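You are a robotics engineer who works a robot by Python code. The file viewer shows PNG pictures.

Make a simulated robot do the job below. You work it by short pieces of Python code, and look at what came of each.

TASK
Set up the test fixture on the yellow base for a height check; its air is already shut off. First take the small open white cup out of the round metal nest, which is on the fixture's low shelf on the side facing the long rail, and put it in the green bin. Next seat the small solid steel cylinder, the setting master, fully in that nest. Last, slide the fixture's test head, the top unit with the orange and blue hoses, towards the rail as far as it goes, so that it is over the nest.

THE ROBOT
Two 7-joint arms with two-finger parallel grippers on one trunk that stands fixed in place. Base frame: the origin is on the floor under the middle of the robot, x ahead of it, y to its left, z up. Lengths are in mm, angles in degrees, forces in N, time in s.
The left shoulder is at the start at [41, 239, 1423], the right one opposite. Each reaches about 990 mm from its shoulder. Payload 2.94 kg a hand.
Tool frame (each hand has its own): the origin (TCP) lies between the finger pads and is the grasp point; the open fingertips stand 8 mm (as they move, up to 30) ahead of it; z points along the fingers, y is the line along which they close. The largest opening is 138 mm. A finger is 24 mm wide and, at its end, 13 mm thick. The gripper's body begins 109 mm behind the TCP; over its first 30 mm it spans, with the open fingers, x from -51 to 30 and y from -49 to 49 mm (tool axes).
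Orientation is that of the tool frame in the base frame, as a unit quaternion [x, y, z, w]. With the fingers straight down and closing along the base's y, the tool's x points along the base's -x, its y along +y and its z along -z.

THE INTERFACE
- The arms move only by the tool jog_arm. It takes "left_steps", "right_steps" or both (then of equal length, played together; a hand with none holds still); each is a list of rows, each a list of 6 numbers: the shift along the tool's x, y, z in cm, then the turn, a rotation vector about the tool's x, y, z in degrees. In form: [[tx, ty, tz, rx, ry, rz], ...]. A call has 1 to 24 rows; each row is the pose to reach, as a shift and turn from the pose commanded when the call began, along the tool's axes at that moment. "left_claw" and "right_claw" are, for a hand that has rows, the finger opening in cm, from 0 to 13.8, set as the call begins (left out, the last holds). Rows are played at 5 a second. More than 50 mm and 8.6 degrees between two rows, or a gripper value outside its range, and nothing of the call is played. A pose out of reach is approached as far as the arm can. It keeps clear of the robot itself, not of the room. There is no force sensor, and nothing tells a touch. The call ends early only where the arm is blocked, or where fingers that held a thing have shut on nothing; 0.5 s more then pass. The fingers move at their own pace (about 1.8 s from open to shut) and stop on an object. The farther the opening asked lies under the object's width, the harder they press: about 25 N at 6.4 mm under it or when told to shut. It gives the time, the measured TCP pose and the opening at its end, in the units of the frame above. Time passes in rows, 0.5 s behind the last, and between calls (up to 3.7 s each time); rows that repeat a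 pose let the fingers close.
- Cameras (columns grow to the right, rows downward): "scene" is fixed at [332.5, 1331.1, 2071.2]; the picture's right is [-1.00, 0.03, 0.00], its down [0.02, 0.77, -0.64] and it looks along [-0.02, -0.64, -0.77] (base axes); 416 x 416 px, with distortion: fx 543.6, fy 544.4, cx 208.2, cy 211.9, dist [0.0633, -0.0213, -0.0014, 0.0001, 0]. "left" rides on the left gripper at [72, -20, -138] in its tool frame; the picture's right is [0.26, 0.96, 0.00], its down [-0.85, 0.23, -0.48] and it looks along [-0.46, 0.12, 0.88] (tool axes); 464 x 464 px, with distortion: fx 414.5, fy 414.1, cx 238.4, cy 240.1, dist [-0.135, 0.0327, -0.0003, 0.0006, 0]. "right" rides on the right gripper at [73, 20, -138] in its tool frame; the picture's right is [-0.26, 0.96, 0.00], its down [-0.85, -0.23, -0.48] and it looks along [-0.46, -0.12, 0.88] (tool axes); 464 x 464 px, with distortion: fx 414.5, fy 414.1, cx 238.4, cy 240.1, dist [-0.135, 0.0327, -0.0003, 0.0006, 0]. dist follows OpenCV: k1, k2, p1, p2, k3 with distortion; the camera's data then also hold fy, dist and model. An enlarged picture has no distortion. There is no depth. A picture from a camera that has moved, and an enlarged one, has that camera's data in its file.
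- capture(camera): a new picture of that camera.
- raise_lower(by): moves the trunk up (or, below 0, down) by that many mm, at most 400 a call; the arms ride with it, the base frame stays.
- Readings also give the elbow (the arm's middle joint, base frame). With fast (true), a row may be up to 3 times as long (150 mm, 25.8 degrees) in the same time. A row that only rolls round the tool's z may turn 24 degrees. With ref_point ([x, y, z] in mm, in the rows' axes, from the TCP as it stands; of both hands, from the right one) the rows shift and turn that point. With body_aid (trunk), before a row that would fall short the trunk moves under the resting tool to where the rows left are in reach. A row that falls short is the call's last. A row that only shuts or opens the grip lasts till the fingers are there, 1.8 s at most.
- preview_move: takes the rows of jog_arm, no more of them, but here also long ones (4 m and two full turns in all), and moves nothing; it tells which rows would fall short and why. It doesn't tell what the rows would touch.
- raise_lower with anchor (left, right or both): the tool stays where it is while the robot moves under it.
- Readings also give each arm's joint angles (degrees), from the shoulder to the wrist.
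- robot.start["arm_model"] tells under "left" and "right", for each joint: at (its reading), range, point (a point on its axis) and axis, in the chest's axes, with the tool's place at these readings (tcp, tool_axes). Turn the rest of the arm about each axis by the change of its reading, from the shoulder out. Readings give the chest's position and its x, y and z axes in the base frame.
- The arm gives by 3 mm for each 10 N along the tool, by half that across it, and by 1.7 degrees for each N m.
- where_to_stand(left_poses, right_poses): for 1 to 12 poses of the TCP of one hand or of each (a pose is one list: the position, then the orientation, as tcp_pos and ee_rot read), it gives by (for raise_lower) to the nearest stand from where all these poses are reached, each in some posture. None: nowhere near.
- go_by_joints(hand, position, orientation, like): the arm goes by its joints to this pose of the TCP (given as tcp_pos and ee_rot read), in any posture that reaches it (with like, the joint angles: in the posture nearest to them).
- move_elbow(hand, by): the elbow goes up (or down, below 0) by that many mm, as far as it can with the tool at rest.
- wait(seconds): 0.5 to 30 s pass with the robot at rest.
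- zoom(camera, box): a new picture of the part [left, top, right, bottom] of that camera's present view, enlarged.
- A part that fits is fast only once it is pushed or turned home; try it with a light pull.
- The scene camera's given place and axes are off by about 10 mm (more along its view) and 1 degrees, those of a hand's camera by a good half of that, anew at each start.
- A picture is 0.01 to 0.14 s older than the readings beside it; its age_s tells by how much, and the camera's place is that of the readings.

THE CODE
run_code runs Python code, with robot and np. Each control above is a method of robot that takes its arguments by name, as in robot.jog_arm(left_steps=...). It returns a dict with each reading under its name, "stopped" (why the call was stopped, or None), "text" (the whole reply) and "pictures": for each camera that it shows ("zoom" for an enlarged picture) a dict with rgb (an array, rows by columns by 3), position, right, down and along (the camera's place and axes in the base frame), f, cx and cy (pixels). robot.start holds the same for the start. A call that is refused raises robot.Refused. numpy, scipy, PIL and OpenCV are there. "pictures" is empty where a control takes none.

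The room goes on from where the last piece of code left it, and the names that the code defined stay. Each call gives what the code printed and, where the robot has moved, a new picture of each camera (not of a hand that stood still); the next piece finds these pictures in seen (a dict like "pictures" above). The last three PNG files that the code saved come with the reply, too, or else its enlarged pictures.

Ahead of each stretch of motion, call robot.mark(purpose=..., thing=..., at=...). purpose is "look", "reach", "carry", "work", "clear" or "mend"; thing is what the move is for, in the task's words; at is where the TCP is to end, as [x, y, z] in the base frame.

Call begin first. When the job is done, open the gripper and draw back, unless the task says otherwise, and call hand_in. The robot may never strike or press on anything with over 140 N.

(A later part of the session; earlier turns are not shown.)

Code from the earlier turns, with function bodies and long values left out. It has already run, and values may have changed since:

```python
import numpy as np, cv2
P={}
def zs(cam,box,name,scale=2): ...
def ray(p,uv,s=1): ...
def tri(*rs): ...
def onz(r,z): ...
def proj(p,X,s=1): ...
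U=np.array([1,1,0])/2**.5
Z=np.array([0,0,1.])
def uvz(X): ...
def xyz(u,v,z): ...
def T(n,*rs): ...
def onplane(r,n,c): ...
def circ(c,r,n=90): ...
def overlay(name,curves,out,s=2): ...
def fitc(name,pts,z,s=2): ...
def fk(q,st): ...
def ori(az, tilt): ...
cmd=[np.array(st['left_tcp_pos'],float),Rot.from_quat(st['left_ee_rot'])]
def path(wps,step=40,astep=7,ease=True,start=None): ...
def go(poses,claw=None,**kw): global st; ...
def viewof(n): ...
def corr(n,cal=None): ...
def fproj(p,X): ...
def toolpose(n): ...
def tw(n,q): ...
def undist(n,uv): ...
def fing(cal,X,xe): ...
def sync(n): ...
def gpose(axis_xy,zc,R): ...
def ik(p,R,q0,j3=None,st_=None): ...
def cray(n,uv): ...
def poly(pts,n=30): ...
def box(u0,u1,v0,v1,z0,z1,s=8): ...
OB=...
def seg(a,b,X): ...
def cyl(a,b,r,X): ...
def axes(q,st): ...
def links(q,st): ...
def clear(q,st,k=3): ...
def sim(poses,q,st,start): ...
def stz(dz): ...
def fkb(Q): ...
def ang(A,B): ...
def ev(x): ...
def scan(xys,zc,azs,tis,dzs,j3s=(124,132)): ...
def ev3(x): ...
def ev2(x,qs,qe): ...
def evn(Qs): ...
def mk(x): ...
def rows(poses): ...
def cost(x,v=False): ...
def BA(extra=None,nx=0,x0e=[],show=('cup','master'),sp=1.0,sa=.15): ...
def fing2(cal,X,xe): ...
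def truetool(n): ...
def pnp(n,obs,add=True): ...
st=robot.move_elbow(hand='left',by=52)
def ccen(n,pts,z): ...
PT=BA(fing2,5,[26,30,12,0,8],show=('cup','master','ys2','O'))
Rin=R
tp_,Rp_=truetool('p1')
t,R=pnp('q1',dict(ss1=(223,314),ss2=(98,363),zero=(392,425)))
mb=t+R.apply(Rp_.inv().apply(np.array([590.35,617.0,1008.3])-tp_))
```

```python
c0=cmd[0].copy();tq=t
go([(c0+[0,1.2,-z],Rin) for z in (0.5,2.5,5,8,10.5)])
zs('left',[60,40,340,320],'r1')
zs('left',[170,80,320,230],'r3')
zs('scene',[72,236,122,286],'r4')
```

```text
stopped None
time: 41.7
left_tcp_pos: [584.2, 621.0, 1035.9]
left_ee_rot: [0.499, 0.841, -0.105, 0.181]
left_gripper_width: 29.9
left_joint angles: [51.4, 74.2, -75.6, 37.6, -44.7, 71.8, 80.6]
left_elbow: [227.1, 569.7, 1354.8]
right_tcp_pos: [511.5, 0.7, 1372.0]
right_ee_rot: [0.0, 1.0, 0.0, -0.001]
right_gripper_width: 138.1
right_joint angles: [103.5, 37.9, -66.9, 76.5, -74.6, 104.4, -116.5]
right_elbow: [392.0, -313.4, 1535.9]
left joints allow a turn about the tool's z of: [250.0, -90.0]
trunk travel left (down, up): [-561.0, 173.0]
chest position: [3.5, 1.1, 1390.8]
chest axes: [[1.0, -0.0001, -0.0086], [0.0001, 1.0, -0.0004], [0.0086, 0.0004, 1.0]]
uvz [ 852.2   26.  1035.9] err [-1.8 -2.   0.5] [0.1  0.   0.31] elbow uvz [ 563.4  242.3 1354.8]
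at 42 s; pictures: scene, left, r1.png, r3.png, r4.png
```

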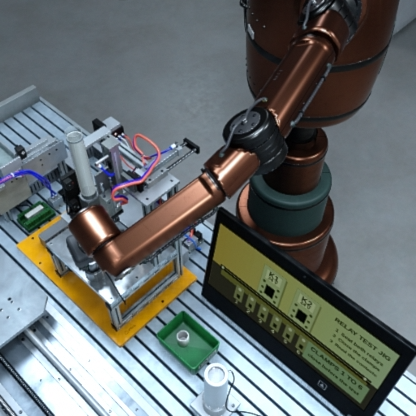

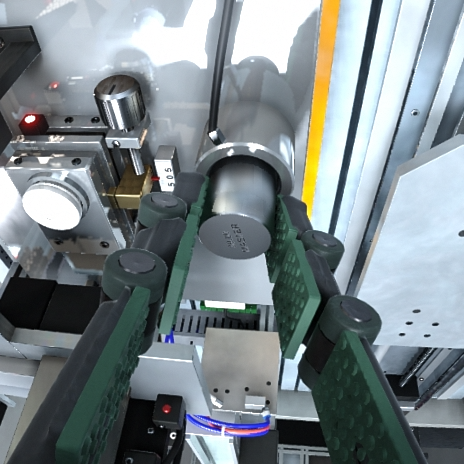

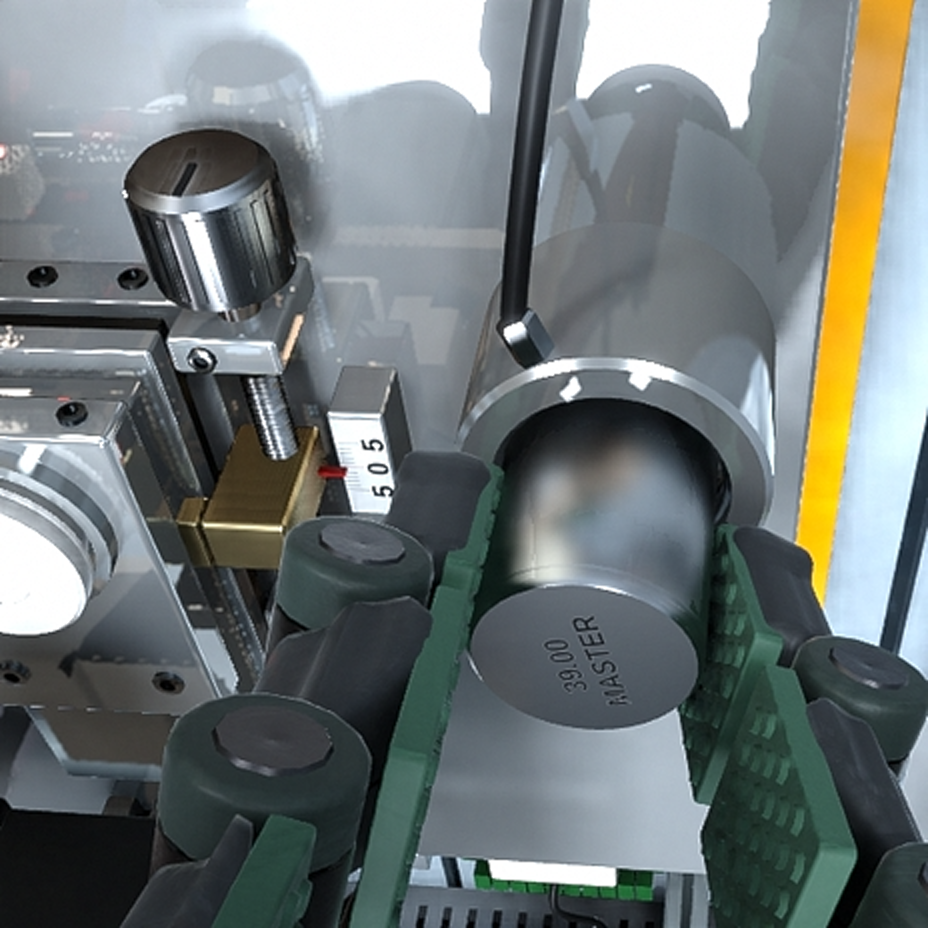

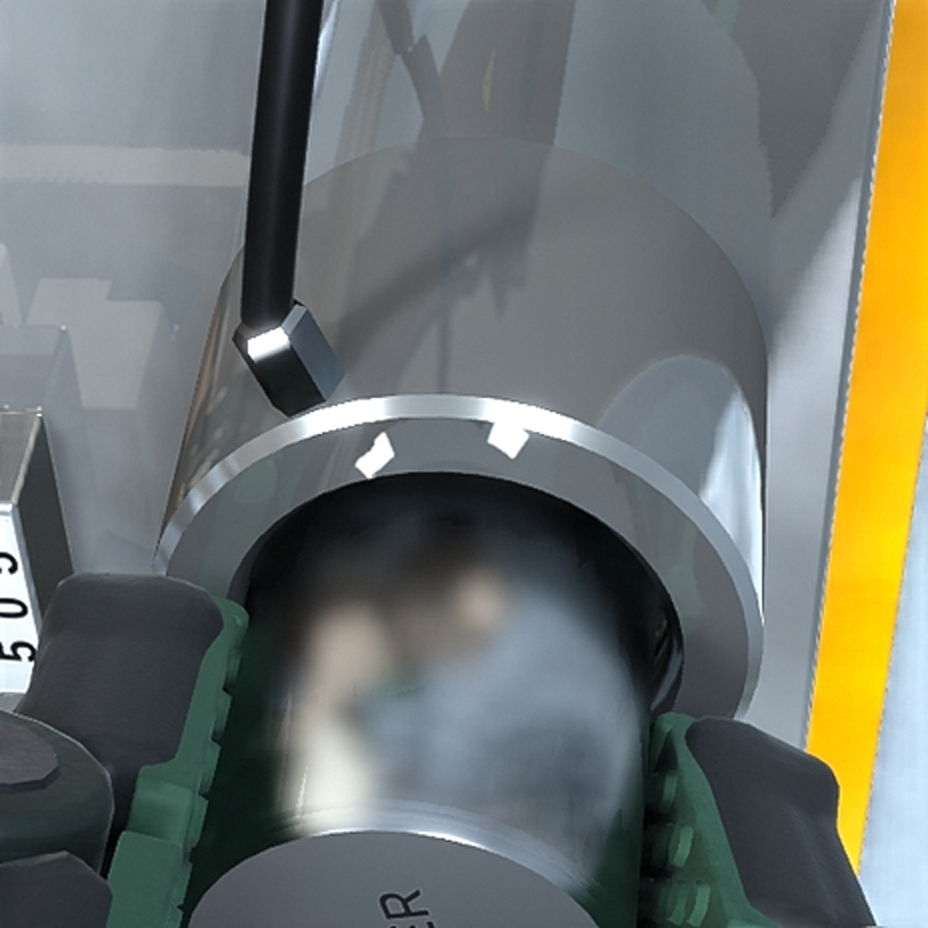

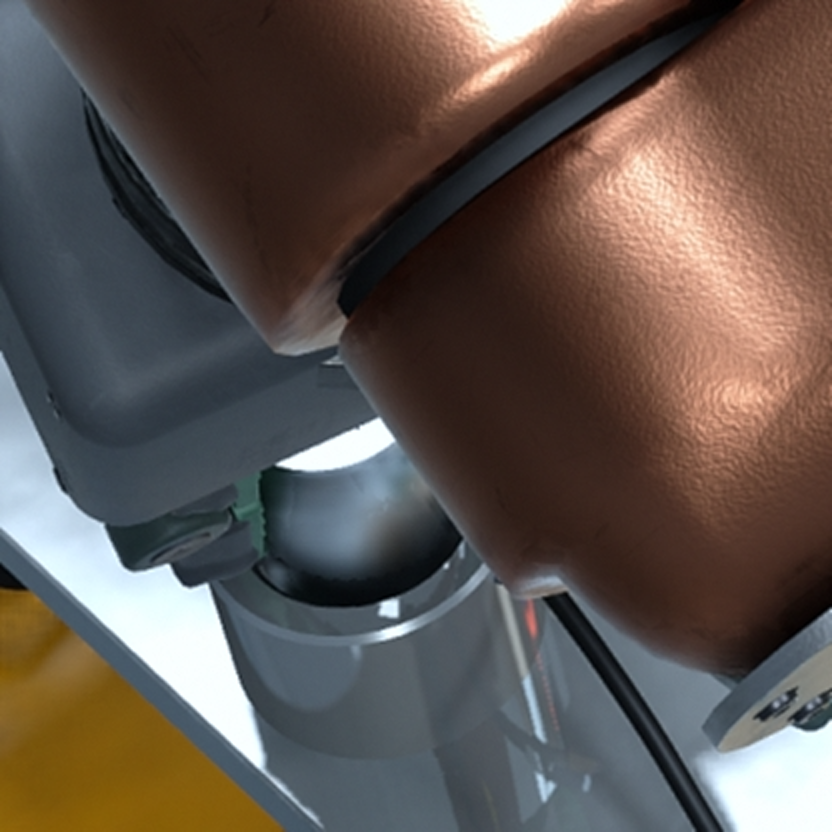

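```python
tr,R=pnp('r1',dict(ss1=(202,359),ss2=(72,413),zero=(377,468)));print(tr-tq)
robot.mark(purpose='work',thing='small solid steel cylinder, the setting master',at=tr.tolist())
go([(cmd[0]+[0,0,-2.5],Rin)])
zs('left',[60,40,340,320],'t1')
T('cap near front',cray('s4',(303,170)),cray('f1',(468,835)))
T('cap far front',cray('s4',(243,130)),cray('f1',(503,830)))
T('cap near front low',cray('s4',(305,193)),cray('f1',(468,795)))
for uv in ((382,123),(322,82)): print(uvz(onz(cray('s4',uv),1322)))
T('fit',cray('s4',(207,282)),cray('f1',(630,685)))
T('tube top',cray('s1',(121,140)),cray('f1',(667,862)))
T('probe',cray('s4',(345,690)),cray('a2',(640,90)))
```

```text
pnp [ 0.7  -0.39  0.12  0.01  0.06 -0.02] [-1.8 -0.2  1.1 -0.1  0.8  0.3]
[-0.24132971  0.81561759 -9.7939971 ]
stopped None
time: 42.1
left_tcp_pos: [584.2, 621.1, 1035.9]
left_ee_rot: [0.497, 0.842, -0.106, 0.182]
left_gripper_width: 29.9
left_joint angles: [51.4, 74.0, -75.7, 37.2, -44.6, 72.0, 80.5]
left_elbow: [225.4, 573.4, 1351.9]
right_tcp_pos: [511.2, 0.4, 1372.2]
right_ee_rot: [0.0, 1.0, 0.0, -0.001]
right_gripper_width: 138.1
right_joint angles: [103.5, 37.9, -66.9, 76.5, -74.6, 104.4, -116.5]
right_elbow: [392.0, -313.4, 1535.9]
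left joints allow a turn about the tool's z of: [250.0, -90.0]
trunk travel left (down, up): [-561.0, 173.0]
chest position: [3.2, 0.7, 1390.8]
chest axes: [[1.0, -0.0001, -0.0083], [0.0001, 1.0, -0.0001], [0.0083, 0.0001, 1.0]]
uvz [ 852.3   26.1 1035.9] err [-1.8 -1.9  3. ] [ 0.08 -0.15  0.05] elbow uvz [ 564.8  246.1 1351.9]
cap near front [ 512.4  556.3 1324.9] uvz [ 755.7   31.  1324.9] [1.0, 1.0]
cap far front [ 529.9  539.  1324.5] uvz [ 755.8    6.4 1324.5] [0.1, 0.1]
cap near front low [ 512.2  557.2 1317.5] uvz [ 756.2   31.8 1317.5] [0.4, 0.4]
[ 725.7   29.9 1322. ]
[ 726.5    4.9 1322. ]
fit [ 540.4  569.1 1296.2] uvz [ 784.5   20.3 1296.2] [0.6, 0.6]
tube top [ 586.3  515.  1333.5] uvz [ 778.7  -50.4 1333.5] [0.1, 0.1]
probe [ 527.1  566.  1109.8] uvz [ 772.9   27.5 1109.8] [0.3, 0.3]
at 42 s; pictures: scene, t1.png
```

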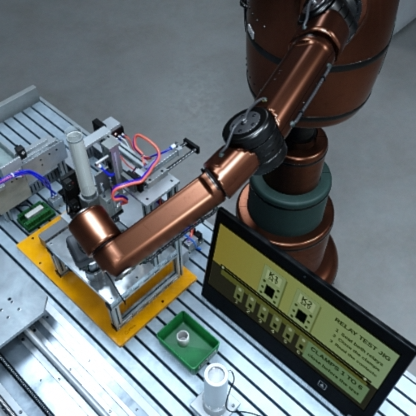

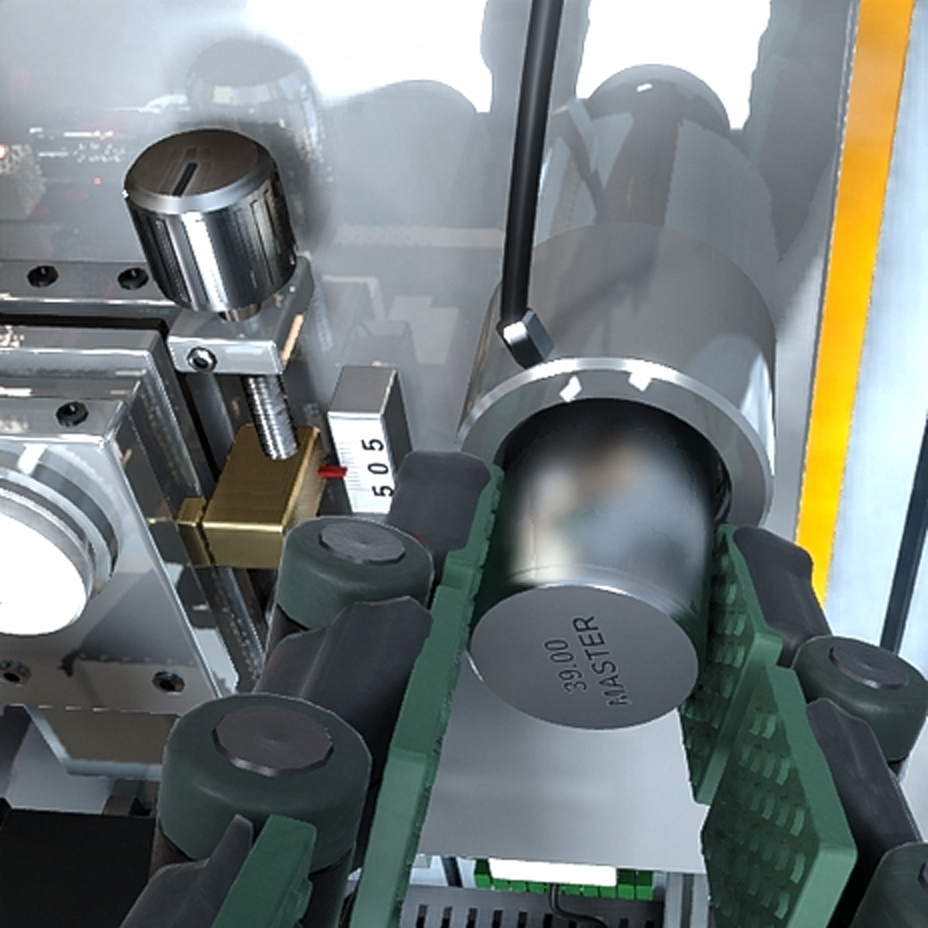

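```python
RH=ori(135,15);CAP=xyz(741,18.5,1324.7);GH=gpose(CAP,1324,RH)
c1=cmd[0]+[0,0,3]
ret=[(c1+[0,0,z],Rin) for z in (8,26)]
ret+=path([(c1+xyz(0,22,62),Rin),(xyz(848,112,1210),ori(125,22)),(xyz(815,105,1345),ori(131,18)),(GH+xyz(14,22,52),RH),(GH+[0,0,36],RH)],start=ret[-1],step=40)
OB['head']=box(724,757,4,32,1200,1326);OB['tube']=box(756,798,-73,-31,1060,1334)
def fclear(p,R,w):
    F=p+R.apply(np.array([(x,s*(w/2+y),z) for x in (-14,14) for s in (-1,1) for y,z in ((0,30),(13,30),(0,0),(21,-7),(28,-50),(25,-100))]))
    return min((round(float(np.linalg.norm(X[:,None]-F,axis=2).min())),n) for n,X in OB.items())
q=np.array(st['left_joint angles'])
full=ret+[(GH,RH),(GH+40*U,RH),(GH+90*U,RH)]
Qs=sim(full,q,st,cmd)
for (p_,R_),qq in zip(full,Qs): print(uvz(p_),qq.round(0),clear(qq,st,1),fclear(p_,R_,52))
print(robot.preview_move(left_steps=rows(full))['text'])
```

```text
[ 854.9   26.1 1043.9] [ 52.  74. -76.  37. -45.  73.  81.] [(31, 'flange', 'headf')] (22, 'headf')
[ 854.9   26.1 1061.9] [ 53.  76. -76.  38. -45.  73.  82.] [(30, 'flange', 'hose')] (22, 'headf')
[ 855.1   36.1 1078.1] [ 54.  78. -76.  39. -46.  75.  82.] [(29, 'flange', 'hose')] (19, 'headf')
[ 854.6   56.1 1110.5] [ 55.  82. -75.  42. -46.  77.  83.] [(27, 'flange', 'hose')] (24, 'headf')
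[ 853.7   78.9 1142.8] [ 56.  86. -75.  44. -46.  78.  85.] [(39, 'flange', 'hose')] (38, 'headf')
[ 852.    99.7 1175.4] [ 58.  90. -75.  46. -47.  80.  87.] [(61, 'flange', 'hose')] (46, 'hose')
[ 848.1  111.9 1209.3] [ 60.  93. -75.  48. -49.  83.  90.] [(86, 'flange', 'hose')] (39, 'hose')
[ 841.2  115.3 1247.4] [ 64.  95. -74.  50. -52.  85.  95.] [(106, 'flange', 'head')] (27, 'hose')
[ 831.9  114.9 1288.4] [ 69.  97. -73.  52. -55.  89. 100.] [(121, 'flange', 'head')] (25, 'hose')
[ 821.7  110.4 1325.3] [ 73.  98. -72.  54. -59.  93. 105.] [(142, 'flange', 'head')] (43, 'hose')
[ 811.1  101.1 1352.4] [ 77.  98. -71.  55. -63.  96. 110.] [(158, 'flange', 'head')] (51, 'head')
[ 788.4   78.2 1375.9] [ 81.  99. -70.  61. -65.  97. 118.] [(170, 'flange', 'head')] (36, 'head')
[ 760.8   50.3 1389.8] [ 83.  99. -68.  67. -67.  98. 127.] [(175, 'flange', 'head')] (39, 'head')
[ 746.5   32.4 1384.1] [ 83.  99. -68.  71. -66.  96. 131.] [(165, 'flange', 'head')] (27, 'head')
[ 741.    22.4 1374.5] [ 82.  99. -69.  74. -66.  95. 132.] [(153, 'flange', 'head')] (19, 'head')
[ 741.    22.4 1338.5] [ 79. 100. -70.  77. -65.  89. 132.] [(119, 'flange', 'head')] (7, 'headf')
[ 781.    22.4 1338.5] [ 80.  95. -71.  66. -66.  92. 127.] [(119, 'flange', 'head')] (5, 'head')
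[ 831.    22.4 1338.5] [ 82.  88. -72.  51. -69.  95. 119.] [(120, 'flange', 'head')] (7, 'headf')
every row is in reach
at 42 s; pictures: scene
```

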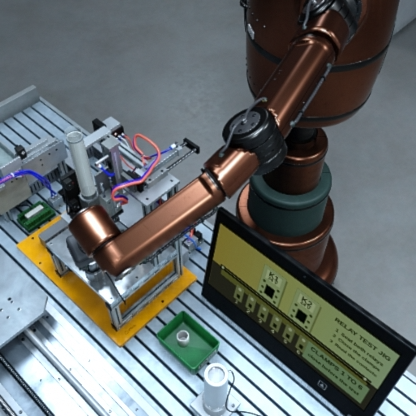

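```python
robot.mark(purpose='clear',thing='small solid steel cylinder, the setting master',at=c1.tolist())
go([(c1+[0,0,-0.5],Rin)],claw=48)
robot.mark(purpose='reach',thing="fixture's test head",at=GH.tolist())
go(ret);q=np.array(st['left_joint angles'])
zs('left',[0,0,464,464],'u1')
zs('left',[160,100,320,260],'u2')
zs('scene',[72,240,118,286],'u3')
print(proj(corr('u1'),[PT[k] for k in ('ph1','ph2','bh1','bh2','hs','rodb')],2).round())
```

```text
stopped None
time: 42.9
left_tcp_pos: [583.0, 622.0, 1034.9]
left_ee_rot: [0.497, 0.842, -0.106, 0.182]
left_gripper_width: 48.2
left_joint angles: [51.3, 74.1, -75.6, 37.3, -44.6, 72.0, 80.4]
left_elbow: [223.6, 572.3, 1353.3]
right_tcp_pos: [511.3, 0.8, 1372.1]
right_ee_rot: [-0.001, 1.0, 0.0, -0.001]
right_gripper_width: 138.1
right_joint angles: [103.5, 37.9, -66.9, 76.5, -74.6, 104.4, -116.5]
right_elbow: [392.0, -313.4, 1535.9]
left joints allow a turn about the tool's z of: [250.0, -90.0]
trunk travel left (down, up): [-561.0, 173.0]
chest position: [3.3, 1.0, 1390.8]
chest axes: [[1.0, 0.0001, -0.0084], [-0.0001, 1.0, -0.0003], [0.0084, 0.0003, 1.0]]
uvz [ 852.1   27.6 1034.9] err [-3.  -1.  -0.5] [ 0.08 -0.15  0.05] elbow uvz [ 562.8  246.6 1353.3]
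stopped None
time: 46.5
left_tcp_pos: [506.3, 539.8, 1373.4]
left_ee_rot: [0.38, 0.916, -0.051, 0.121]
left_gripper_width: 48.2
left_joint angles: [82.7, 99.0, -69.1, 73.6, -65.8, 94.6, 132.1]
left_elbow: [128.9, 594.3, 1515.6]
right_tcp_pos: [511.1, 0.5, 1372.3]
right_ee_rot: [-0.001, 1.0, 0.0, -0.001]
right_gripper_width: 138.1
right_joint angles: [103.6, 37.9, -66.8, 76.4, -74.6, 104.4, -116.6]
right_elbow: [392.0, -313.4, 1535.9]
left joints allow a turn about the tool's z of: [300.0, -40.0]
trunk travel left (down, up): [-561.0, 173.0]
chest position: [2.5, -0.9, 1390.0]
chest axes: [[1.0, 0.0001, -0.0084], [-0.0001, 1.0, -0.0002], [0.0084, 0.0002, 1.0]]
uvz [ 739.7   23.7 1373.4] err [-1.8  0.  -1.1] [ 0.1  -0.08  0.05] elbow uvz [ 511.4  329.1 1515.6]
[[ 296. -172.]
 [ 540.  -91.]
 [ 292.  -61.]
 [ 415.  -22.]
 [ 612.  155.]
 [ 611.  247.]]
at 47 s; pictures: scene, left, u1.png, u2.png, u3.png
```

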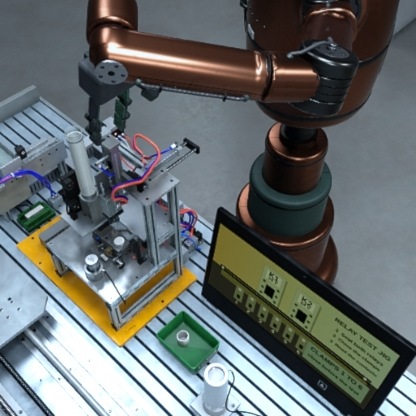

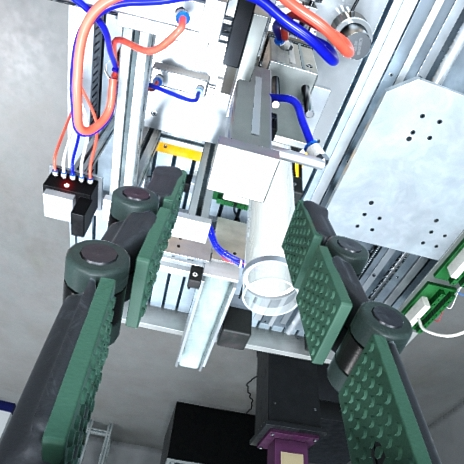

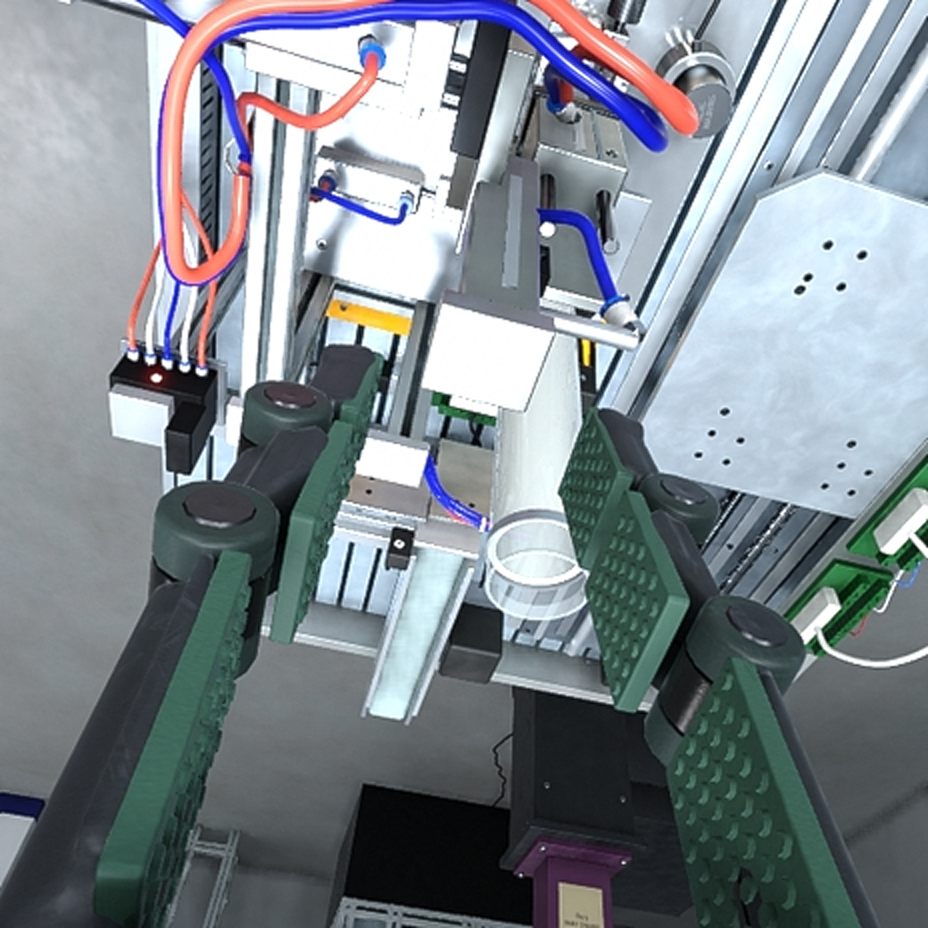

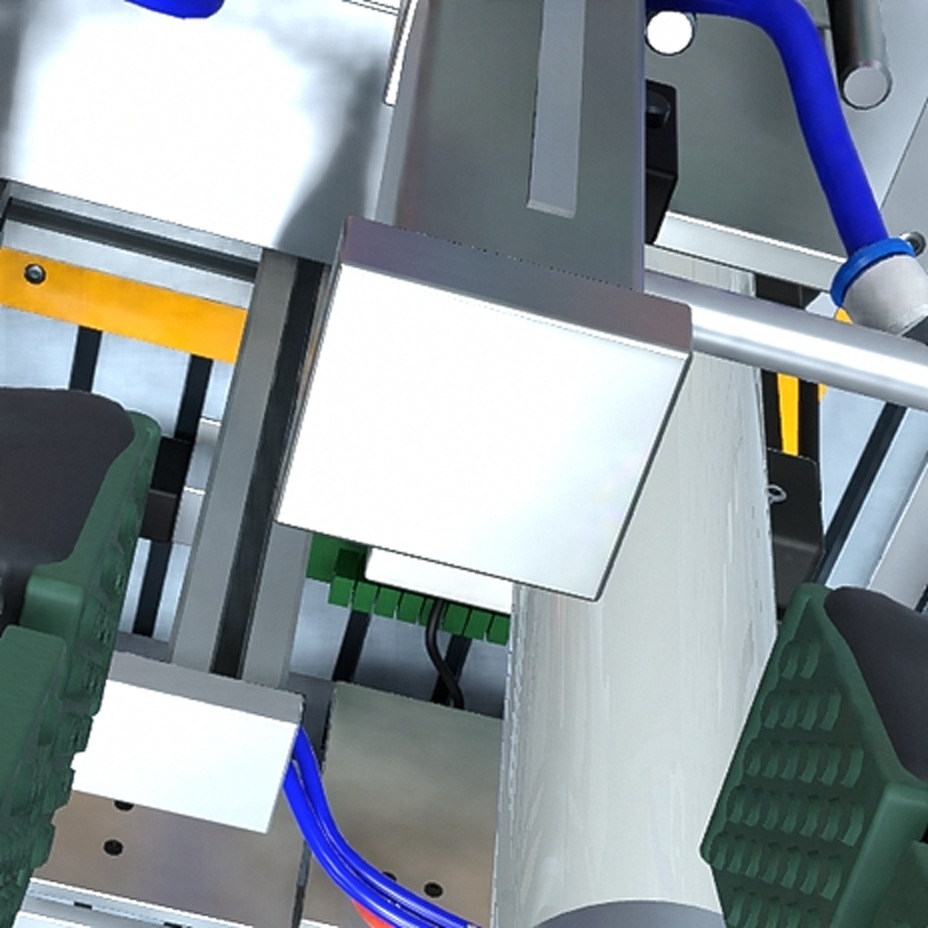

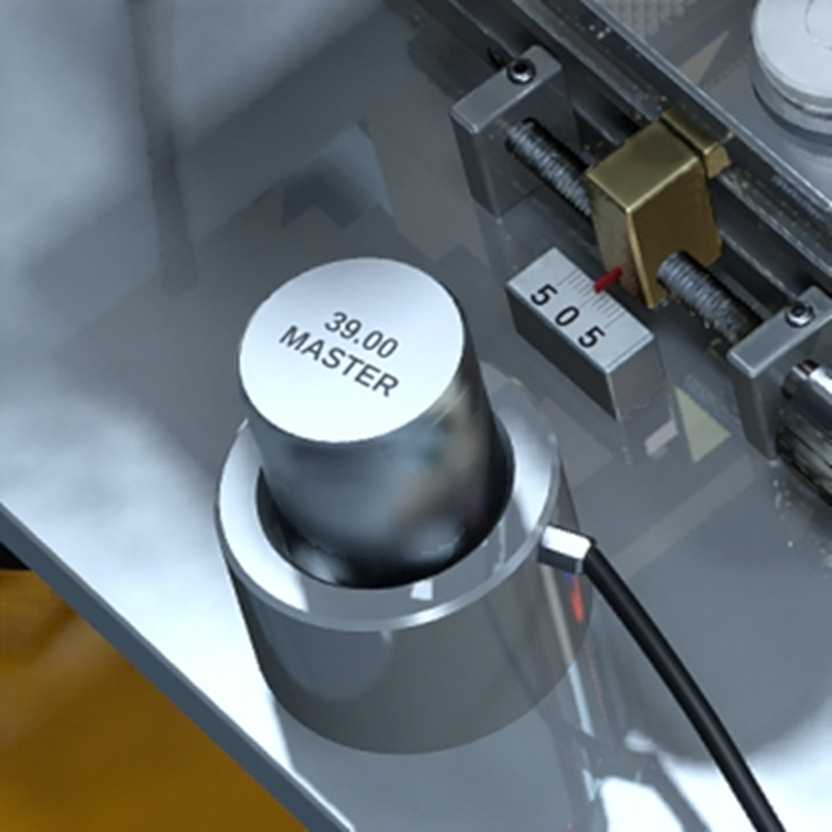

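```python
for z in (1027,1029,1031): print(z,fitc(corr('u3'),[(240,360),(365,258),(464,335),(340,442)],z))
t,R=pnp('u1',dict(hs=(612,153),rodb=(611,245),k1=(828,245),k2=(862,255),k3=(808,277),k4=(841,287)))
cs=[T(n,cray('u2',a),cray('s4',b)) for n,a,b in (('nf',(690,357),(303,170)),('ff',(598,601),(243,130)),('nr',(340,263),(382,123)),('fr',(276,520),(322,82)))]
cs=np.array([onz(cray('u2',a),1324.7) for a in ((690,357),(598,601),(340,263),(276,520))]);print([uvz(c) for c in cs])
print('slide dir',uvz(PT['ph2']-PT['ph1']),uvz(PT['sh2']-PT['sh1']))
CAP=cs.mean(0);GH=gpose(CAP,1324,RH);cmd[0],cmd[1]=t,R
if np.linalg.norm(uvz(CAP)[:2]-[741,18.5])<3:
    robot.mark(purpose='reach',thing="fixture's test head",at=GH.tolist())
    go(path([(GH,RH)],step=20))
    zs('left',[0,0,464,464],'v1')
    zs('scene',[80,110,160,190],'v2')
    print(uvz(toolpose('v1')[0]),uvz(GH))
```

```text
1027 (array([589.04, 614.94,  14.32]), np.float64(0.01))
1029 (array([588.56, 616.32,  14.29]), np.float64(0.01))
1031 (array([588.08, 617.71,  14.27]), np.float64(0.01))
pnp [-0.19  0.61  0.26  0.01  0.05 -0.04] [-0.1  0.4 -0.1 -0.   0.  -0.1  0.2 -0.2 -0.1  0.1  0.1 -0.2]
nf [ 511.2  556.9 1326.1] uvz [ 755.3   32.3 1326.1] [0.1, 0.1]
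ff [ 529.8  539.  1324.7] uvz [ 755.8    6.5 1324.7] [0.1, 0.1]
nr [ 491.8  536.5 1324.3] uvz [ 727.1   31.6 1324.3] [0.2, 0.2]
fr [ 510.1  518.5 1323.5] uvz [ 727.3    5.9 1323.5] [0.3, 0.3]
[array([ 755.5,   31.6, 1324.7]), array([ 755.8,    6.4, 1324.7]), array([ 727.2,   31.7, 1324.7]), array([ 727.4,    6.4, 1324.7])]
slide dir [72.2  0.2 -0.1] [80.1  0.  -0. ]
stopped None
time: 47.8
left_tcp_pos: [504.8, 540.1, 1339.7]
left_ee_rot: [0.381, 0.915, -0.052, 0.121]
left_gripper_width: 48.2
left_joint angles: [78.8, 100.7, -70.1, 77.2, -64.4, 89.5, 131.7]
left_elbow: [117.5, 598.8, 1512.2]
right_tcp_pos: [511.3, 0.8, 1372.1]
right_ee_rot: [0.0, 1.0, 0.0, -0.001]
right_gripper_width: 138.1
right_joint angles: [103.6, 37.9, -66.8, 76.4, -74.6, 104.4, -116.6]
right_elbow: [392.0, -313.4, 1535.9]
left joints allow a turn about the tool's z of: [300.0, -40.0]
trunk travel left (down, up): [-561.0, 173.0]
chest position: [2.8, -0.6, 1390.0]
chest axes: [[1.0, 0.0, -0.0086], [0.0, 1.0, -0.0005], [0.0086, 0.0005, 1.0]]
uvz [ 738.9   25.  1339.7] err [-3.3 -0.4  1.2] [ 0.22 -0.14  0.18] elbow uvz [ 506.5  340.3 1512.2]
[ 739.8   24.2 1340.1] [ 741.5   22.9 1338.5]
at 48 s; pictures: scene, left, v1.png, v2.png
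```

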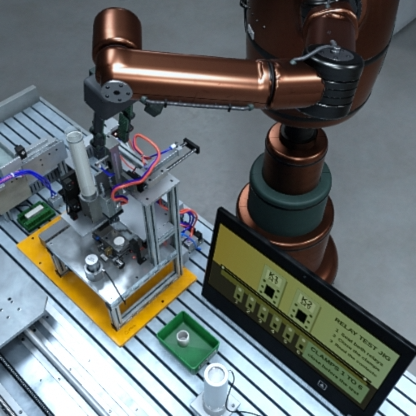

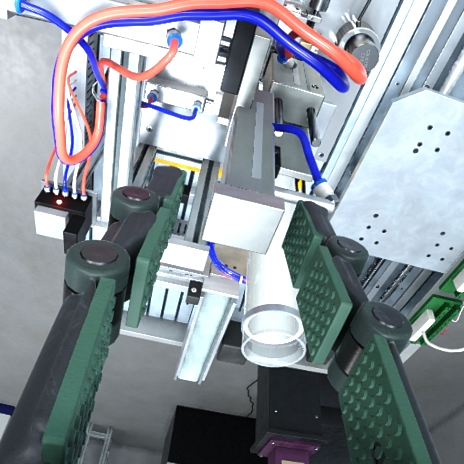

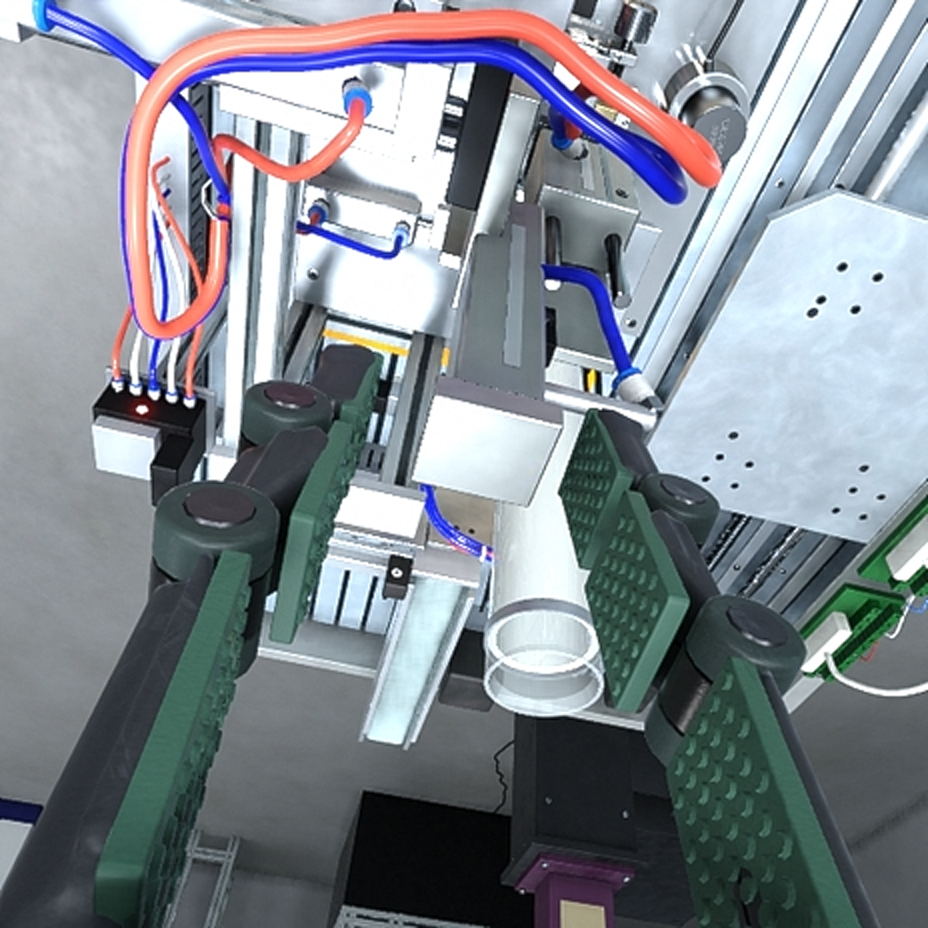

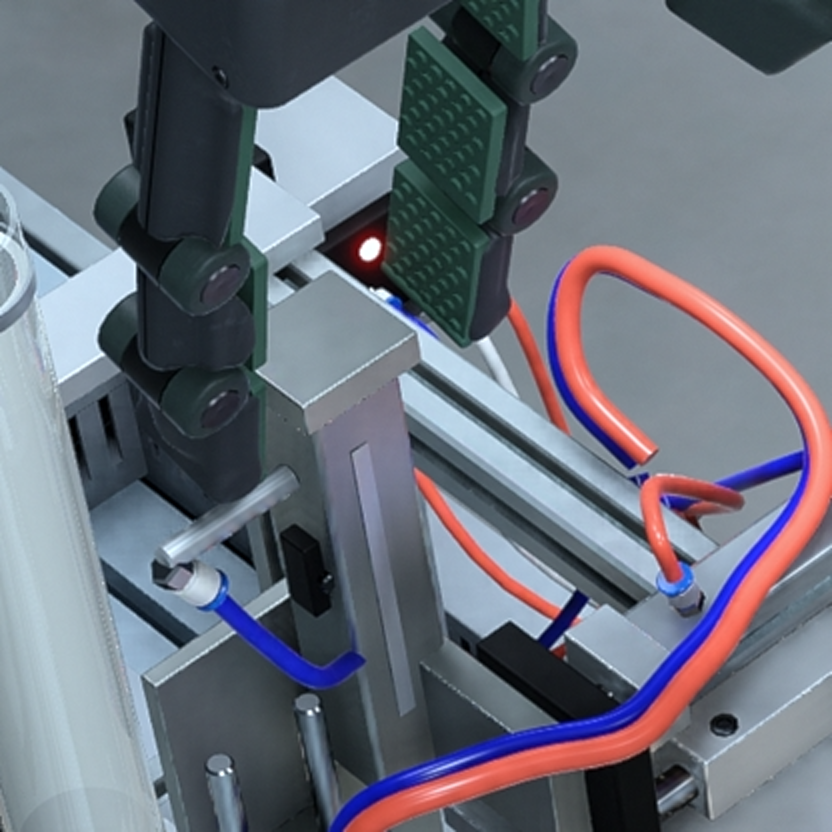

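```python
t,R=pnp('v1',dict(hs=(621,192),rodb=(623,299),k1=(842,267),k2=(878,277),k3=(821,300),k4=(855,310)));print(uvz(t))
cmd[0],cmd[1]=t,R
robot.mark(purpose='reach',thing="fixture's test head",at=GH.tolist())
go([(GH,RH)]*2,claw=20)
if 24<st['left_gripper_width']<33:
    robot.mark(purpose='work',thing="fixture's test head",at=(GH+81*U).tolist())
    go([(GH+d*U,RH) for d in (3,9,17,26,36,46,55,63,69,74,77)])
zs('left',[0,0,464,464],'w1')
zs('scene',[50,115,210,275],'w2')
print(uvz(toolpose('w1')[0]))
```

```text
pnp [-0.76  0.8   0.85  0.    0.05 -0.01] [ 0.8  1.2 -1.  -0.6  0.2 -0.1 -0.2  0.1 -0.1 -0.3  0.4 -0.4]
[ 739.5   22.9 1340. ]
stopped None
time: 48.6
left_tcp_pos: [506.2, 541.3, 1339.7]
left_ee_rot: [0.38, 0.916, -0.049, 0.117]
left_gripper_width: 28.6
left_joint angles: [79.0, 100.1, -70.1, 76.4, -64.9, 90.0, 131.6]
left_elbow: [120.7, 595.2, 1512.5]
right_tcp_pos: [511.0, 0.7, 1372.2]
right_ee_rot: [-0.001, 1.0, 0.0, -0.001]
right_gripper_width: 138.1
right_joint angles: [103.6, 37.9, -66.8, 76.5, -74.6, 104.4, -116.6]
right_elbow: [392.0, -313.4, 1535.9]
left joints allow a turn about the tool's z of: [300.0, -40.0]
trunk travel left (down, up): [-561.0, 173.0]
chest position: [2.5, -0.8, 1390.0]
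chest axes: [[1.0, 0.0, -0.0083], [0.0, 1.0, -0.0003], [0.0083, 0.0003, 1.0]]
uvz [ 740.7   24.8 1339.7] err [-1.9  0.8  1.2] [0.06 0.42 0.05] elbow uvz [ 506.2  335.5 1512.5]
stopped None
time: 51.4
left_tcp_pos: [558.8, 592.2, 1340.0]
left_ee_rot: [0.381, 0.916, -0.055, 0.115]
left_gripper_width: 28.6
left_joint angles: [80.9, 89.8, -70.6, 54.5, -68.5, 95.4, 120.5]
left_elbow: [184.6, 580.3, 1497.3]
right_tcp_pos: [509.9, 0.6, 1373.1]
right_ee_rot: [-0.001, 1.0, 0.0, 0.0]
right_gripper_width: 138.1
right_joint angles: [103.6, 37.9, -66.8, 76.5, -74.6, 104.4, -116.6]
right_elbow: [392.0, -313.4, 1535.9]
left joints allow a turn about the tool's z of: [290.0, -50.0]
trunk travel left (down, up): [-561.0, 173.0]
chest position: [2.7, -0.4, 1389.9]
chest axes: [[1.0, -0.0001, -0.008], [0.0001, 1.0, 0.0003], [0.008, -0.0003, 1.0]]
uvz [ 813.9   23.6 1340. ] err [-3.8 -2.7  1.5] [0.79 0.38 0.06] elbow uvz [ 540.9  279.8 1497.3]
[ 816.2   23.2 1338.4]
at 51 s; pictures: scene, left, w1.png, w2.png
```

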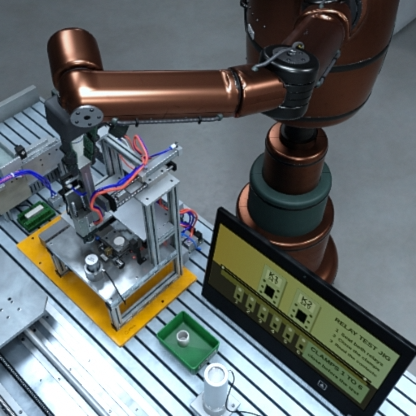

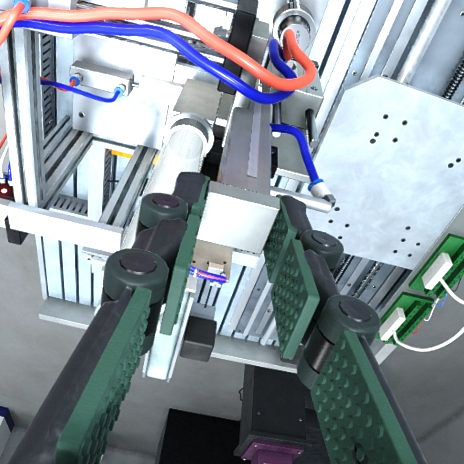

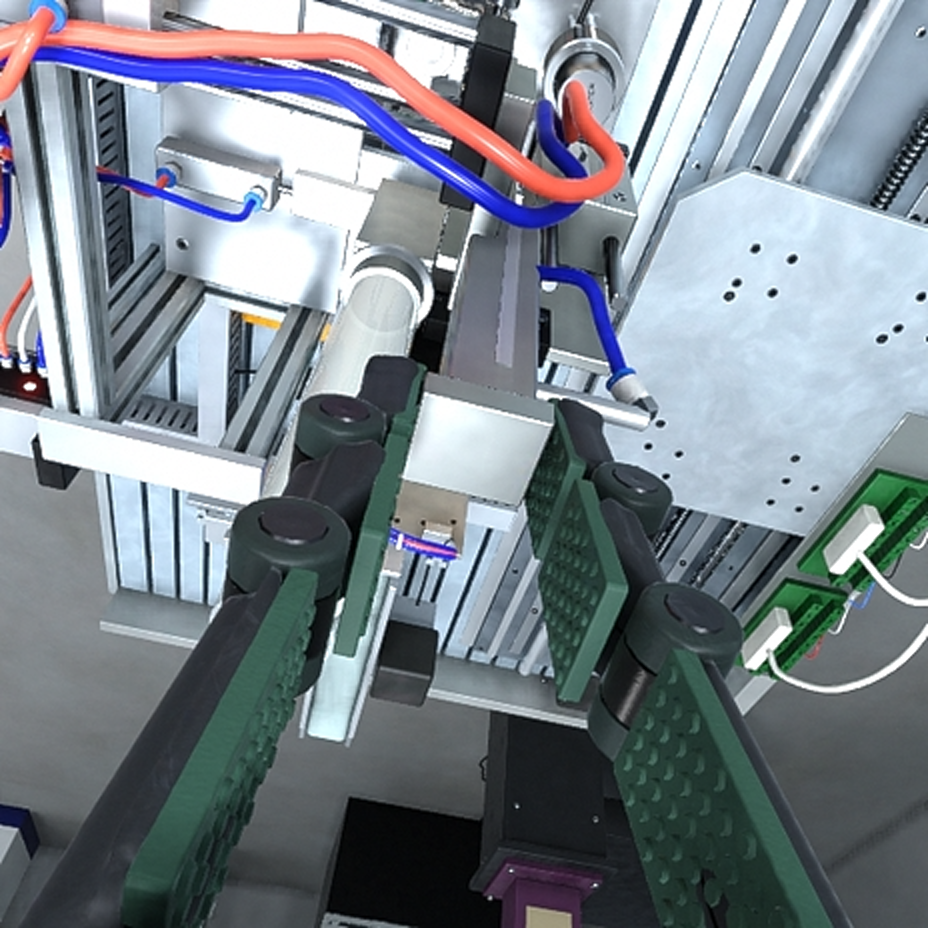

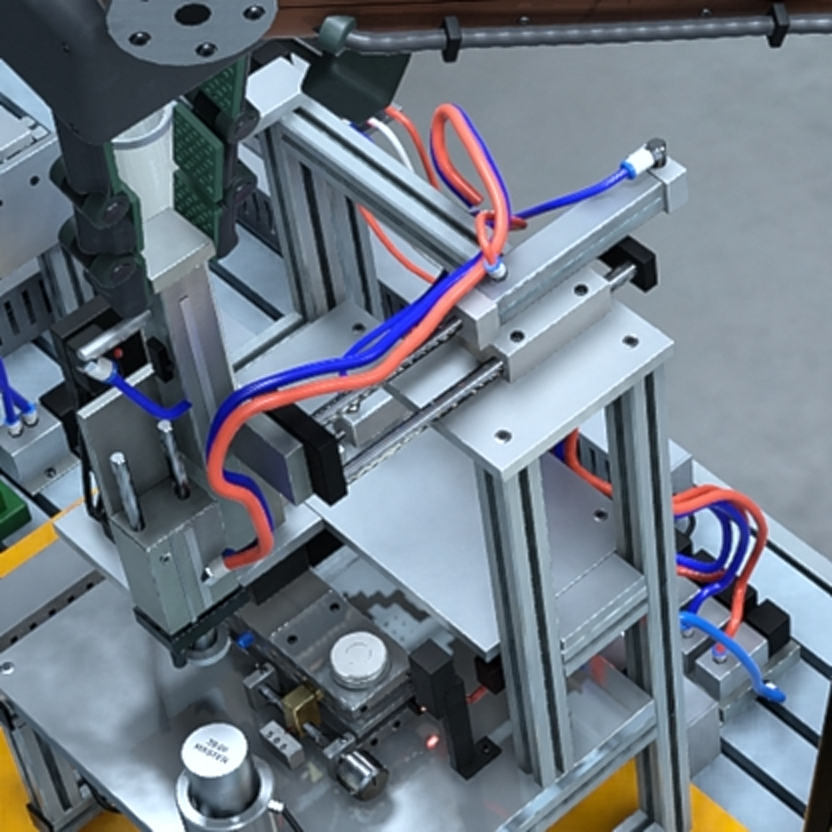

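```python
BOX=[60,195,120,255]
def travel(n,guess):
    z=zs('scene',BOX,n);c=corr(n);g=cv2.cvtColor(z['rgb'],cv2.COLOR_RGB2GRAY).astype(np.float32)
    c0=corr('s4');g0=cv2.cvtColor(P['s4']['rgb'],cv2.COLOR_RGB2GRAY).astype(np.float32)
    X=np.array([PT['hs']+a*U+b*Z for a in np.arange(-9,6,.4) for b in np.arange(-9,9,.5)])
    from scipy.ndimage import map_coordinates as mc_
    ref=mc_(g0,proj(c0,X).T[::-1],order=1)
    ds=np.arange(guess-10,guess+10,.05);sc=[np.corrcoef(ref,mc_(g,proj(c,X+d*U).T[::-1],order=1))[0,1] for d in ds]
    print('travel',ds[np.argmax(sc)].round(2),'match',round(max(sc),2));return ds[np.argmax(sc)]
d0=travel('x0',76)
robot.mark(purpose='work',thing="fixture's test head",at=(GH+81*U).tolist())
go([(GH+d*U,RH) for d in (80,83,85,87)])
d1=travel('x1',80)
```

```text
travel 74.35 match 0.23
stopped None
time: 52.7
left_tcp_pos: [564.6, 599.4, 1339.4]
left_ee_rot: [0.381, 0.916, -0.054, 0.115]
left_gripper_width: 28.6
left_joint angles: [81.3, 88.3, -70.8, 51.4, -69.1, 95.9, 119.0]
left_elbow: [196.6, 574.5, 1496.6]
right_tcp_pos: [509.9, 0.6, 1373.1]
right_ee_rot: [0.0, 1.0, 0.0, 0.0]
right_gripper_width: 138.1
right_joint angles: [103.6, 37.9, -66.8, 76.5, -74.6, 104.4, -116.6]
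right_elbow: [392.0, -313.4, 1535.9]
left joints allow a turn about the tool's z of: [290.0, -50.0]
trunk travel left (down, up): [-561.0, 173.0]
chest position: [2.6, -0.3, 1389.9]
chest axes: [[1.0, -0.0001, -0.008], [0.0001, 1.0, 0.0003], [0.008, -0.0003, 1.0]]
uvz [ 823.1   24.6 1339.4] err [-5.  -2.6  0.9] [0.69 0.42 0.08] elbow uvz [ 545.3  267.2 1496.6]
travel 83.05 match 0.23
at 53 s; pictures: scene, left, x0.png, x1.png
```

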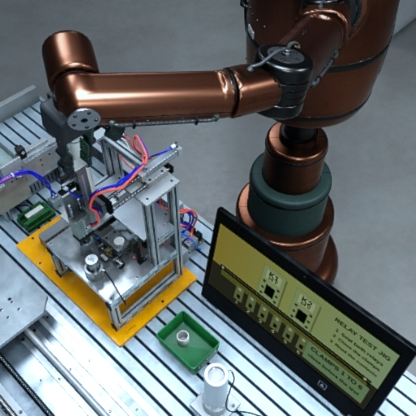

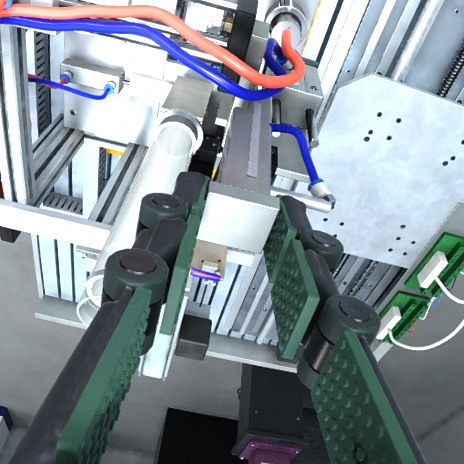

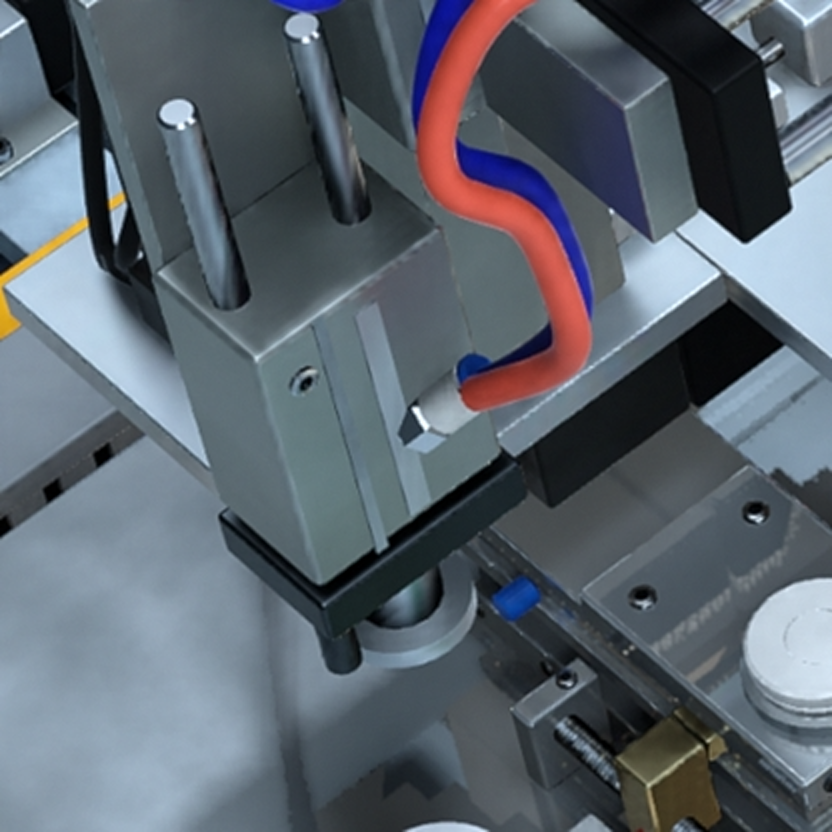

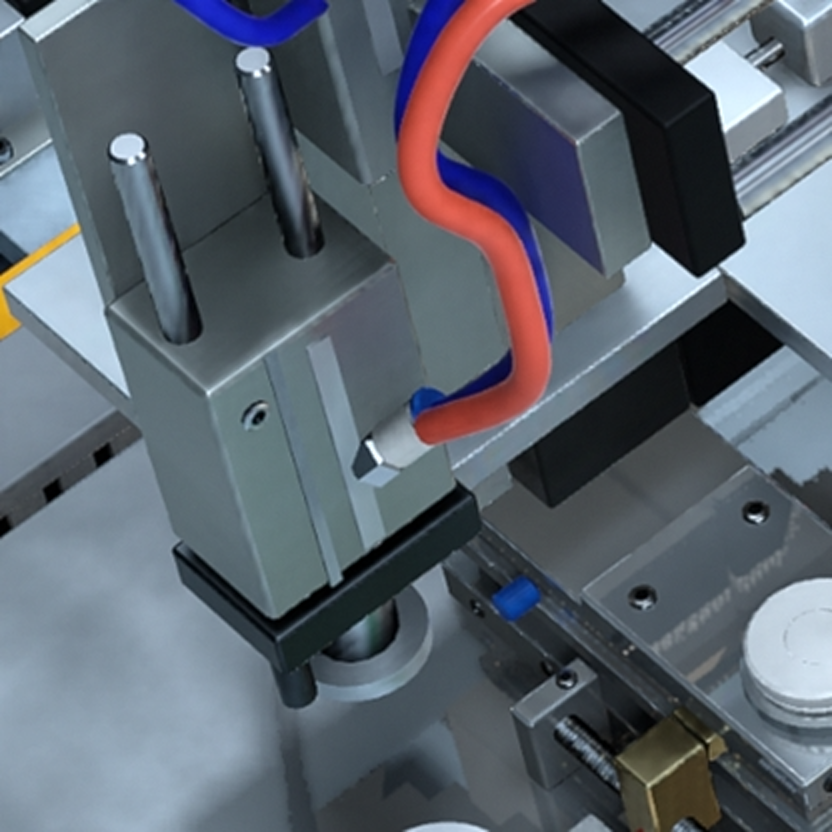

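```python
go([(GH+d*U,RH) for d in (90,92)])
d2=travel('x2',84)
zs('scene',[140,140,200,200],'x3')
```

```text
stopped None
time: 53.4
left_tcp_pos: [564.7, 599.5, 1339.4]
left_ee_rot: [0.382, 0.915, -0.056, 0.115]
left_gripper_width: 28.6
left_joint angles: [81.3, 87.9, -70.8, 50.5, -69.1, 96.1, 118.5]
left_elbow: [194.4, 575.5, 1494.7]
right_tcp_pos: [508.6, 0.1, 1374.2]
right_ee_rot: [-0.001, 1.0, 0.001, 0.0]
right_gripper_width: 138.1
right_joint angles: [103.6, 37.9, -66.8, 76.4, -74.6, 104.4, -116.6]
right_elbow: [392.0, -313.4, 1535.9]
left joints allow a turn about the tool's z of: [290.0, -50.0]
trunk travel left (down, up): [-561.0, 173.0]
chest position: [1.1, -1.7, 1389.6]
chest axes: [[1.0, 0.0001, -0.0069], [-0.0001, 1.0, 0.0012], [0.0069, -0.0012, 1.0]]
uvz [ 823.2   24.6 1339.4] err [-8.5 -6.   0.9] [0.92 0.33 0.2 ] elbow uvz [ 544.4  269.5 1494.7]
travel 83.05 match 0.24
at 53 s; pictures: scene, x2.png, x3.png
```

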